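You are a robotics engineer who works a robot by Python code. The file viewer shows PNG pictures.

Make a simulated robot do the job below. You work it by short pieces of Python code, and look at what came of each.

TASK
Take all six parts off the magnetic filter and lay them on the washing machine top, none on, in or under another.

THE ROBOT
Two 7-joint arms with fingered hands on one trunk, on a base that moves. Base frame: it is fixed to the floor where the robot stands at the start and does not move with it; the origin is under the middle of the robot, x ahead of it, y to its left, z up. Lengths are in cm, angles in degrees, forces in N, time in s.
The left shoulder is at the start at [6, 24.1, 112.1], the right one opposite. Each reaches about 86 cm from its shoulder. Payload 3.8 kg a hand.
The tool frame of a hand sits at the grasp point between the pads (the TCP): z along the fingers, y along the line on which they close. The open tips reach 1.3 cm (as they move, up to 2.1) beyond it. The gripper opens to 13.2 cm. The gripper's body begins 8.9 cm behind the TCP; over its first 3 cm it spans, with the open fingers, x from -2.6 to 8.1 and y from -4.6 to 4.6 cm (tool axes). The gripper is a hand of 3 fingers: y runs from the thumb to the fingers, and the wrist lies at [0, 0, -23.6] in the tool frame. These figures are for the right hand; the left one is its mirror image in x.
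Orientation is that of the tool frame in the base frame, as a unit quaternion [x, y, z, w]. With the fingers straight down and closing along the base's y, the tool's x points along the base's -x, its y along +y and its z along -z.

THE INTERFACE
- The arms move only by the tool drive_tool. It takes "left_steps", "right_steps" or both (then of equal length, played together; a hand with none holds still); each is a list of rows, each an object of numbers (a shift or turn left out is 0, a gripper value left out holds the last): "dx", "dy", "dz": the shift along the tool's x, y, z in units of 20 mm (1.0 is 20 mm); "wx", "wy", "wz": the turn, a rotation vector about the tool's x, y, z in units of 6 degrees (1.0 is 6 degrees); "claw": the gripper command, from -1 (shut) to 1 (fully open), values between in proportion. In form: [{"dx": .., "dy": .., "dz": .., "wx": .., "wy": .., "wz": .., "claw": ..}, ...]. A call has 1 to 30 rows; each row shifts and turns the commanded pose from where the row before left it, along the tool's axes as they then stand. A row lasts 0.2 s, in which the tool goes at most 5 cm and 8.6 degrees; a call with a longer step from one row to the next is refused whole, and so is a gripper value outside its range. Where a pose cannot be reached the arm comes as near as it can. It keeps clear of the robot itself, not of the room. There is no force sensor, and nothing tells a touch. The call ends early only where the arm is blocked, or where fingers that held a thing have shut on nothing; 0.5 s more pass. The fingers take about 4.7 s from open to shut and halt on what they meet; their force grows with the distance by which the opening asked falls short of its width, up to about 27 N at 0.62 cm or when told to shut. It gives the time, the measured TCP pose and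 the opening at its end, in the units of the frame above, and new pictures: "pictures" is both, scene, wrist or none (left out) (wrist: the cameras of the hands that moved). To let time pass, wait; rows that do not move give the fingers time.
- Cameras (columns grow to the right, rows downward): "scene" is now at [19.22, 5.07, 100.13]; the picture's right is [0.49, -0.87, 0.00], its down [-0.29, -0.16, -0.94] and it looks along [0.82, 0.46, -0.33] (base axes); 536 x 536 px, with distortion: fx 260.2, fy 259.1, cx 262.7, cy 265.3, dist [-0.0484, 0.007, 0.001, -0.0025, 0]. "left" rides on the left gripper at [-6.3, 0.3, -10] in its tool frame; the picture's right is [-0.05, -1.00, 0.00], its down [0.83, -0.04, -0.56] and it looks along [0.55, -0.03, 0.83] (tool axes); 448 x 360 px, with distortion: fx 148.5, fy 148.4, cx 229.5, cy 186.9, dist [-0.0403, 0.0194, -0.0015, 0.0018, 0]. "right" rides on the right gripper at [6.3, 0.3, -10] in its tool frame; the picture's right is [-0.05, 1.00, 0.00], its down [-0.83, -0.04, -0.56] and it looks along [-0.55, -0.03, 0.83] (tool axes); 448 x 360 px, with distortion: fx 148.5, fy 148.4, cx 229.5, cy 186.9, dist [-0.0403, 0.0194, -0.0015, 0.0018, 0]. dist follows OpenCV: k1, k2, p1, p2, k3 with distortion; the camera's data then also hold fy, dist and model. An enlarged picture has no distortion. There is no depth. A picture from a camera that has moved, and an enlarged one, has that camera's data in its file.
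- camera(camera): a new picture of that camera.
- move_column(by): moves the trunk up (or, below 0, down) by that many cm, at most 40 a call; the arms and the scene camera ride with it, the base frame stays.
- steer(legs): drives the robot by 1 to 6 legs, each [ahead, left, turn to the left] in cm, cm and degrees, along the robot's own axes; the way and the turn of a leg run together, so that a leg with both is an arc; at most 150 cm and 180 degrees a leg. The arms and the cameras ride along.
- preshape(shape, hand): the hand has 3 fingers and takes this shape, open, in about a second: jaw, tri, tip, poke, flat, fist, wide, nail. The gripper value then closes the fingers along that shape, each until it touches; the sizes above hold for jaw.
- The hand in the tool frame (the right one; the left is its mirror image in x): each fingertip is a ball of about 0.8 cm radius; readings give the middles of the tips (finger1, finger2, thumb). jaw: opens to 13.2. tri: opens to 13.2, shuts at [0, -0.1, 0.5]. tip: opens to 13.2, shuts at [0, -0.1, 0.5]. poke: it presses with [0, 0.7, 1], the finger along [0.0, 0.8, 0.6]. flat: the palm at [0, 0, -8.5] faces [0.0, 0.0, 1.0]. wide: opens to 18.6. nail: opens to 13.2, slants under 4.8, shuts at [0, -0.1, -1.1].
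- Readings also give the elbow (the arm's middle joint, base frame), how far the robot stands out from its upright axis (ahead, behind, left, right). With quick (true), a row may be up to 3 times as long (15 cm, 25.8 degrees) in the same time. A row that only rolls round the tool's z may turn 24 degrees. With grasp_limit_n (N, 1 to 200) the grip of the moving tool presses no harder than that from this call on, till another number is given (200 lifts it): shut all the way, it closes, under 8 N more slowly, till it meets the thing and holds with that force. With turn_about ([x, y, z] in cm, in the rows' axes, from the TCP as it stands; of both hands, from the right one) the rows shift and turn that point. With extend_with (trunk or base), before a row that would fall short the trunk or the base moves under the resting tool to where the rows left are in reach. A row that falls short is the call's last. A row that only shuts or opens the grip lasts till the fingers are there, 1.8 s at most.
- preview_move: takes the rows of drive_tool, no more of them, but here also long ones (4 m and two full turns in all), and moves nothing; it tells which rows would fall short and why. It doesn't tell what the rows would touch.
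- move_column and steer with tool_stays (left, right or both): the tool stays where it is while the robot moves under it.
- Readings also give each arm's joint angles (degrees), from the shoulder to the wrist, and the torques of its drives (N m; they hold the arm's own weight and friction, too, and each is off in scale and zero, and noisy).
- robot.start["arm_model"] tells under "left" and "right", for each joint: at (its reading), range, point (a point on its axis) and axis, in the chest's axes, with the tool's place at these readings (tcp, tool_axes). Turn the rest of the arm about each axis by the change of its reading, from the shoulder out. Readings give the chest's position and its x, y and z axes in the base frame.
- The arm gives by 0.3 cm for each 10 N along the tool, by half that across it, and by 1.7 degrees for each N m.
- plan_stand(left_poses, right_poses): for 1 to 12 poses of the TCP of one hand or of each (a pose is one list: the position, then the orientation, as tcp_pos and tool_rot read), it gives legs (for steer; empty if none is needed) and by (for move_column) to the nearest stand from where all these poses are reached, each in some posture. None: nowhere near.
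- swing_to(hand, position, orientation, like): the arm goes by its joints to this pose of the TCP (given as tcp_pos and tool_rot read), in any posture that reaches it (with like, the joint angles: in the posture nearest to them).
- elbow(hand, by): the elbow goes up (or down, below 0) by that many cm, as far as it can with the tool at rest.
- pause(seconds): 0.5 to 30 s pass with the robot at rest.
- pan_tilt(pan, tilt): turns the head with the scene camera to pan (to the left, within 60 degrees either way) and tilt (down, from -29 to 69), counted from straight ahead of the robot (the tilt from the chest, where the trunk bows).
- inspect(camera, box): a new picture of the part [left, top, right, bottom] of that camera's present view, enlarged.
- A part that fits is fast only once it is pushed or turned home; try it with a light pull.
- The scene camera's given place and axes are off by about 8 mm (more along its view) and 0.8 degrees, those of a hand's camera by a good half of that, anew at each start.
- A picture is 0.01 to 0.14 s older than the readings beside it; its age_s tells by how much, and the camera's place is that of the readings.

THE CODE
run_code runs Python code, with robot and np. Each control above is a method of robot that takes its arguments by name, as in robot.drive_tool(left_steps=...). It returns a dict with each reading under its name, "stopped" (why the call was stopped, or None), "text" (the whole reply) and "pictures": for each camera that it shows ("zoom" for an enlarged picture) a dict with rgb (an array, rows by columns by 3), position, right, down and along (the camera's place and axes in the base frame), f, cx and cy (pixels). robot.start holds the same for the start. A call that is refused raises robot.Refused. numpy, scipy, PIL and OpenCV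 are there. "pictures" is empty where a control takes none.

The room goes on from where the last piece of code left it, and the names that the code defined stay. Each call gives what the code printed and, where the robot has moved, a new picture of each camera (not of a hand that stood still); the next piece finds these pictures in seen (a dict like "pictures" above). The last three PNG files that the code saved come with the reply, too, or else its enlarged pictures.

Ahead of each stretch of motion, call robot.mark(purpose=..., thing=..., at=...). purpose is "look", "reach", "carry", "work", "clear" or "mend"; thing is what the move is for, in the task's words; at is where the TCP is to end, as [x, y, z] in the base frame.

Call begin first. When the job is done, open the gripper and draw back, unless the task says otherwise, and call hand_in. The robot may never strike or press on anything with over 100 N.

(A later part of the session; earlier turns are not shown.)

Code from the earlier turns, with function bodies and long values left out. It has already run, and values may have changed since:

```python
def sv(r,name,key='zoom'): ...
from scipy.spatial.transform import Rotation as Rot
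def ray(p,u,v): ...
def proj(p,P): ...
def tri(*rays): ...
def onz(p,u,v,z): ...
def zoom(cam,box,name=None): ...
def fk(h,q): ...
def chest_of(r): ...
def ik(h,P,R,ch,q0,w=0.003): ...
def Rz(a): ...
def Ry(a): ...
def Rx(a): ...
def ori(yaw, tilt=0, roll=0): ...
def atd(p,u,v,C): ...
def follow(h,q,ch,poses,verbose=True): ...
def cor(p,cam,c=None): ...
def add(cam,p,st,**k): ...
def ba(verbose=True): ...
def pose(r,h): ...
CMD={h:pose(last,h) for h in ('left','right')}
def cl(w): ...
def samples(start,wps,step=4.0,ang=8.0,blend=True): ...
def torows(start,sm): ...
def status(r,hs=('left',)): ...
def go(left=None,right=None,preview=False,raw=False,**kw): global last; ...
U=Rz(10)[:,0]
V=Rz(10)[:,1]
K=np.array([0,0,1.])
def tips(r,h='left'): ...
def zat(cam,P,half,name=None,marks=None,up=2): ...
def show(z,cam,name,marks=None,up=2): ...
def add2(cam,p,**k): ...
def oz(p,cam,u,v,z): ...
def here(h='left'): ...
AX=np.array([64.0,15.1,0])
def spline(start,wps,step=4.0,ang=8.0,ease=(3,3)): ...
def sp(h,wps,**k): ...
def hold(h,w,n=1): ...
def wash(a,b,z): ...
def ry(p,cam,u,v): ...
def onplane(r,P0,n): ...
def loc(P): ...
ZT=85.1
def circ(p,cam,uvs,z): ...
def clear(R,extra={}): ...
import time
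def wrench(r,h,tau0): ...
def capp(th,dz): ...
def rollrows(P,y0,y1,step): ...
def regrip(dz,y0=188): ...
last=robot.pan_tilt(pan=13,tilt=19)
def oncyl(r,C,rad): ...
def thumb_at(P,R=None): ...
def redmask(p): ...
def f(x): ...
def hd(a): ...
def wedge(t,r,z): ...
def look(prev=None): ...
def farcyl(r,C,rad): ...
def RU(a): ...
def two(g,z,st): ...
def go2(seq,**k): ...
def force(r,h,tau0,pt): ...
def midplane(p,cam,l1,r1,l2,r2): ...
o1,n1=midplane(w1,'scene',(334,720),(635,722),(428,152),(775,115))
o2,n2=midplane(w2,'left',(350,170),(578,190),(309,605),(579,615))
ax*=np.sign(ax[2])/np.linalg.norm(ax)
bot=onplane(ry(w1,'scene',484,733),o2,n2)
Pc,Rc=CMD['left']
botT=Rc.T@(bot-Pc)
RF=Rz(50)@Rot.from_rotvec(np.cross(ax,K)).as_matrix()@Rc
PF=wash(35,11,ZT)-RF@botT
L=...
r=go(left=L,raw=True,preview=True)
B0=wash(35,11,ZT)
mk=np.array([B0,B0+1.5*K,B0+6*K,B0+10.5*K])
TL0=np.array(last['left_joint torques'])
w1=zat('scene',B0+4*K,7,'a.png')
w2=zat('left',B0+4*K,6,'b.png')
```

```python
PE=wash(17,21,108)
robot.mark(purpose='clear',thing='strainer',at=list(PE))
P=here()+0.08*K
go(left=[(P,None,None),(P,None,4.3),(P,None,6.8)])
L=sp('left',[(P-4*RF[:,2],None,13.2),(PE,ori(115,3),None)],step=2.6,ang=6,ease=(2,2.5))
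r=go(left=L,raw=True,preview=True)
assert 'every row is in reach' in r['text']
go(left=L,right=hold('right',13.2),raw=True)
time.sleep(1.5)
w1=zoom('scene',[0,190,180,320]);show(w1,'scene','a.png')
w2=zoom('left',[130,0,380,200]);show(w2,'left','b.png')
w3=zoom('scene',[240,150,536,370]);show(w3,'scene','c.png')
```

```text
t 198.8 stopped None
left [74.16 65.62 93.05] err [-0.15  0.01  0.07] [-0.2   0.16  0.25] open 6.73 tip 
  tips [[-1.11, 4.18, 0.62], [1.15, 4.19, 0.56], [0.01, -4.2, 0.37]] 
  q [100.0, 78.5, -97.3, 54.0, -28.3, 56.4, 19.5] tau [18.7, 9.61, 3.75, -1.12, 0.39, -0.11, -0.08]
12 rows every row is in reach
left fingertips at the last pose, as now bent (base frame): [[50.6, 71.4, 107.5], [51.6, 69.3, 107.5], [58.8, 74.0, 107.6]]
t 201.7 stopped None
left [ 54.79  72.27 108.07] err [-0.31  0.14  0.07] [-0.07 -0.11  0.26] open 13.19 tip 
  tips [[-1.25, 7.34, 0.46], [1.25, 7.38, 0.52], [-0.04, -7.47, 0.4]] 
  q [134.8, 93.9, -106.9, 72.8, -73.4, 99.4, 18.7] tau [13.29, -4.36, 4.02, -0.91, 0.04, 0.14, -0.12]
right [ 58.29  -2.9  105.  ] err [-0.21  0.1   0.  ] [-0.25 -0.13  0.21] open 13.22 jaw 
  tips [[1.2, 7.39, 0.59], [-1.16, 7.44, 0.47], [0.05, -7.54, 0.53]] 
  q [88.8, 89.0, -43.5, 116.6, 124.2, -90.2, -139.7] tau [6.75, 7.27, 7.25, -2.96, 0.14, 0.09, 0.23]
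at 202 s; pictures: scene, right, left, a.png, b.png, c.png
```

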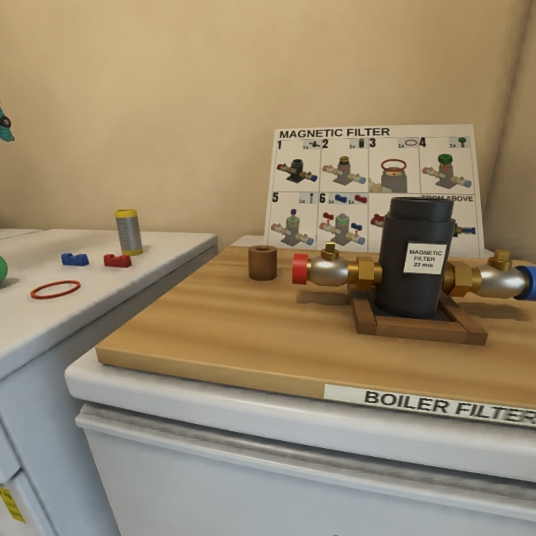

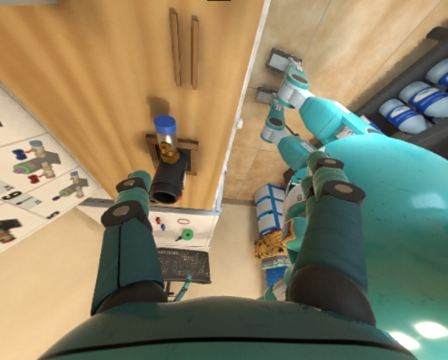

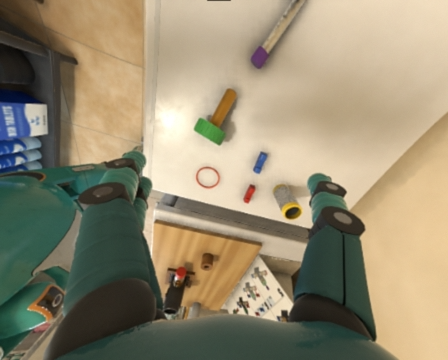

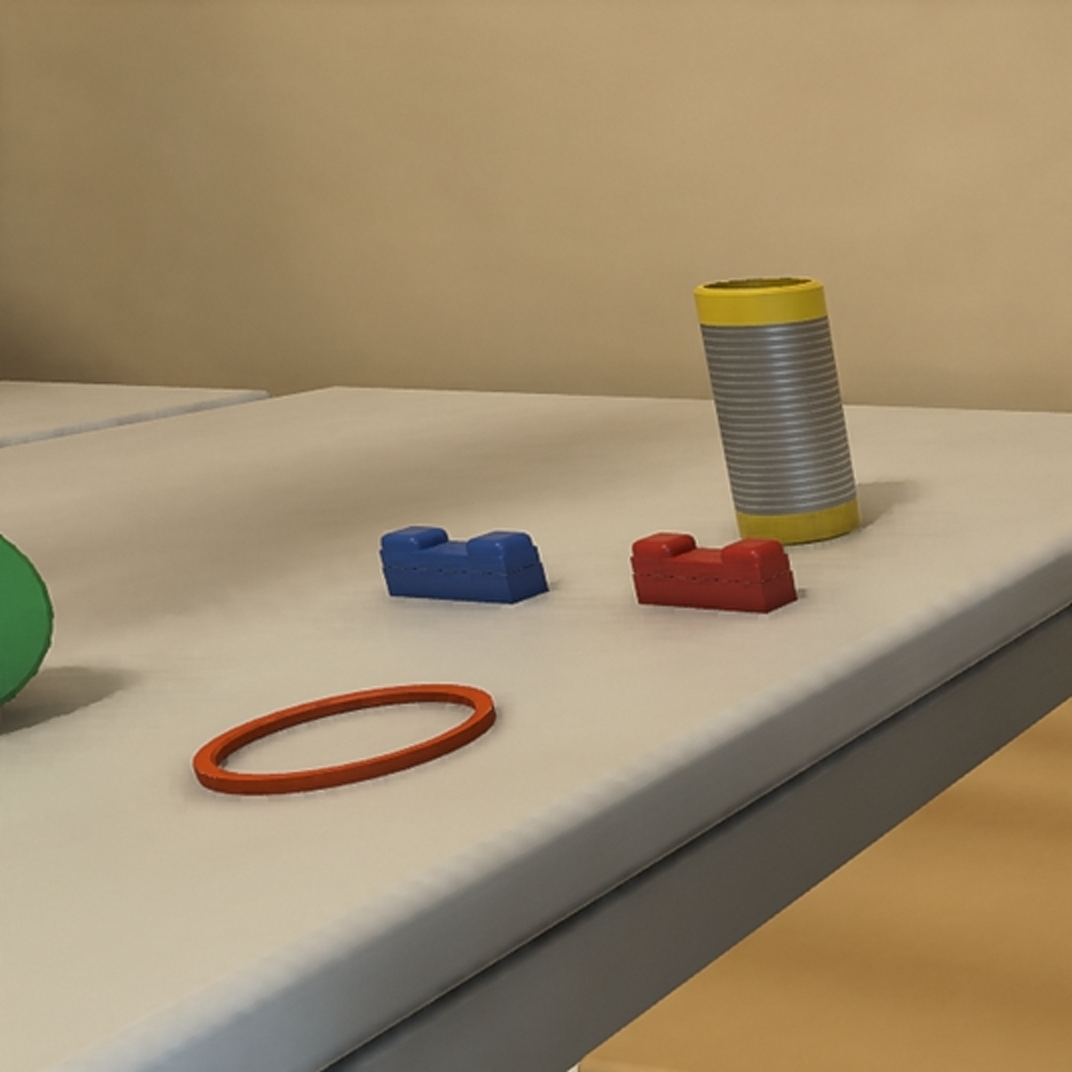

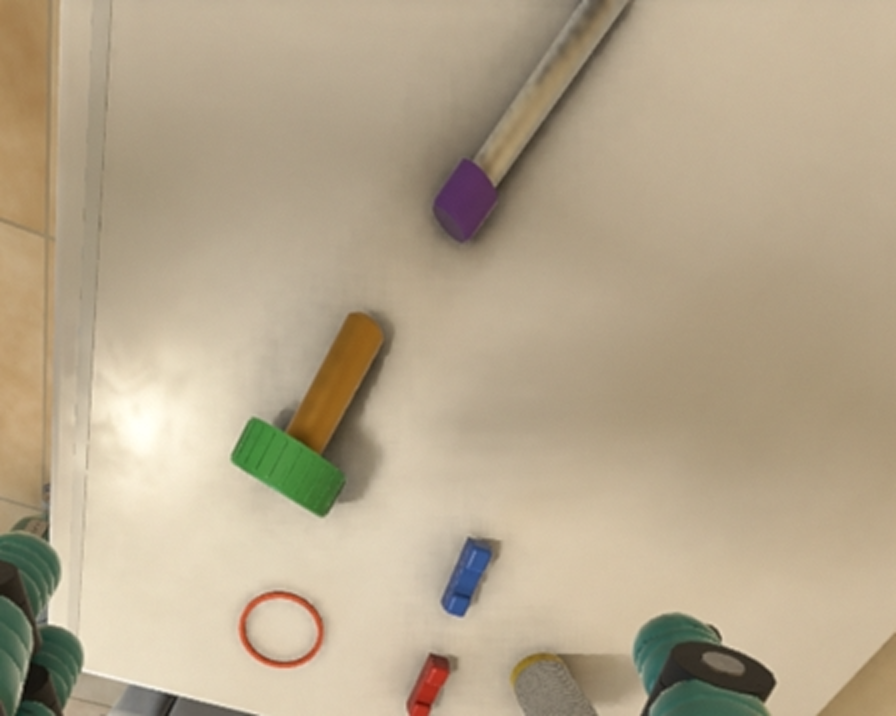

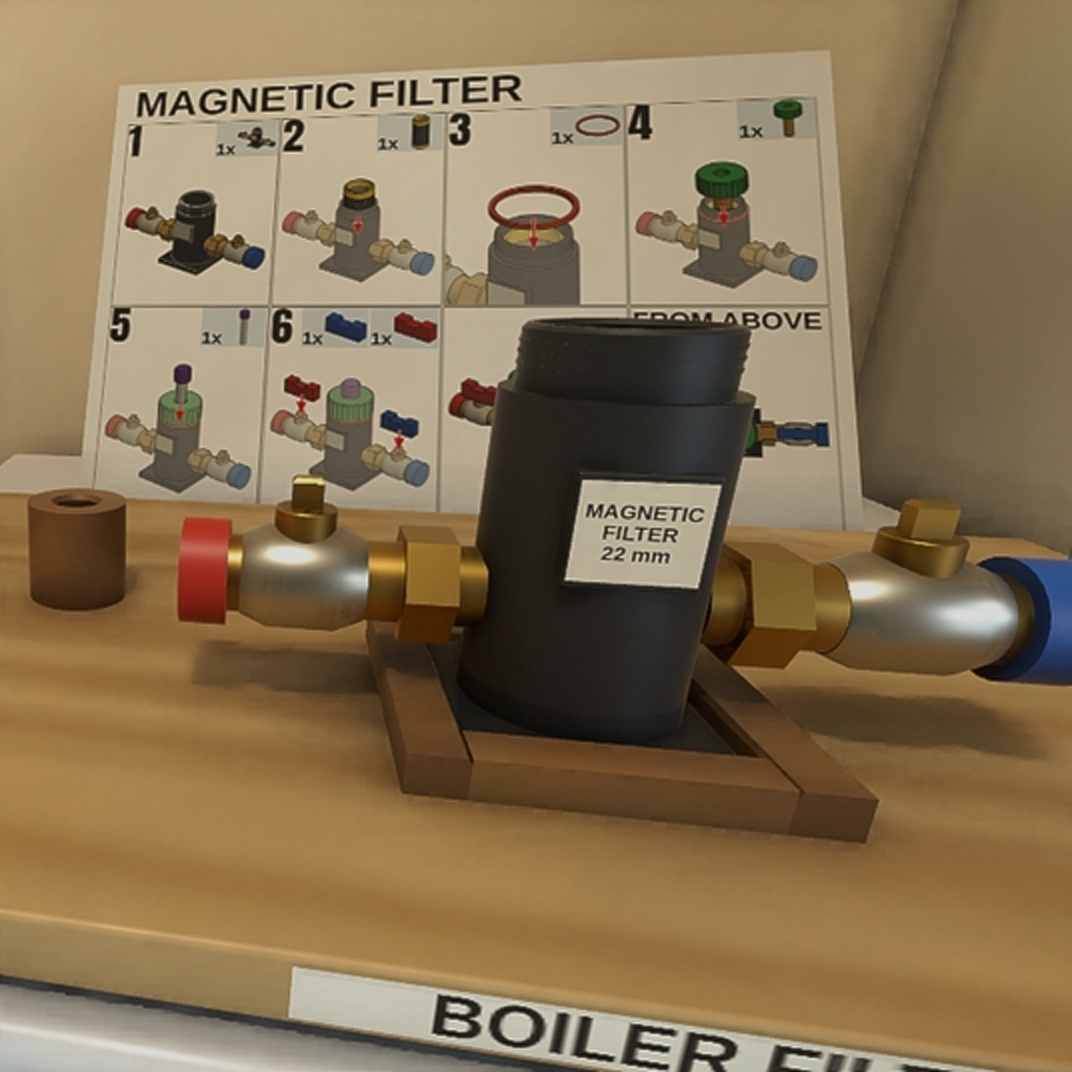

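Request:
hand_in()

```text
Handed in.
```

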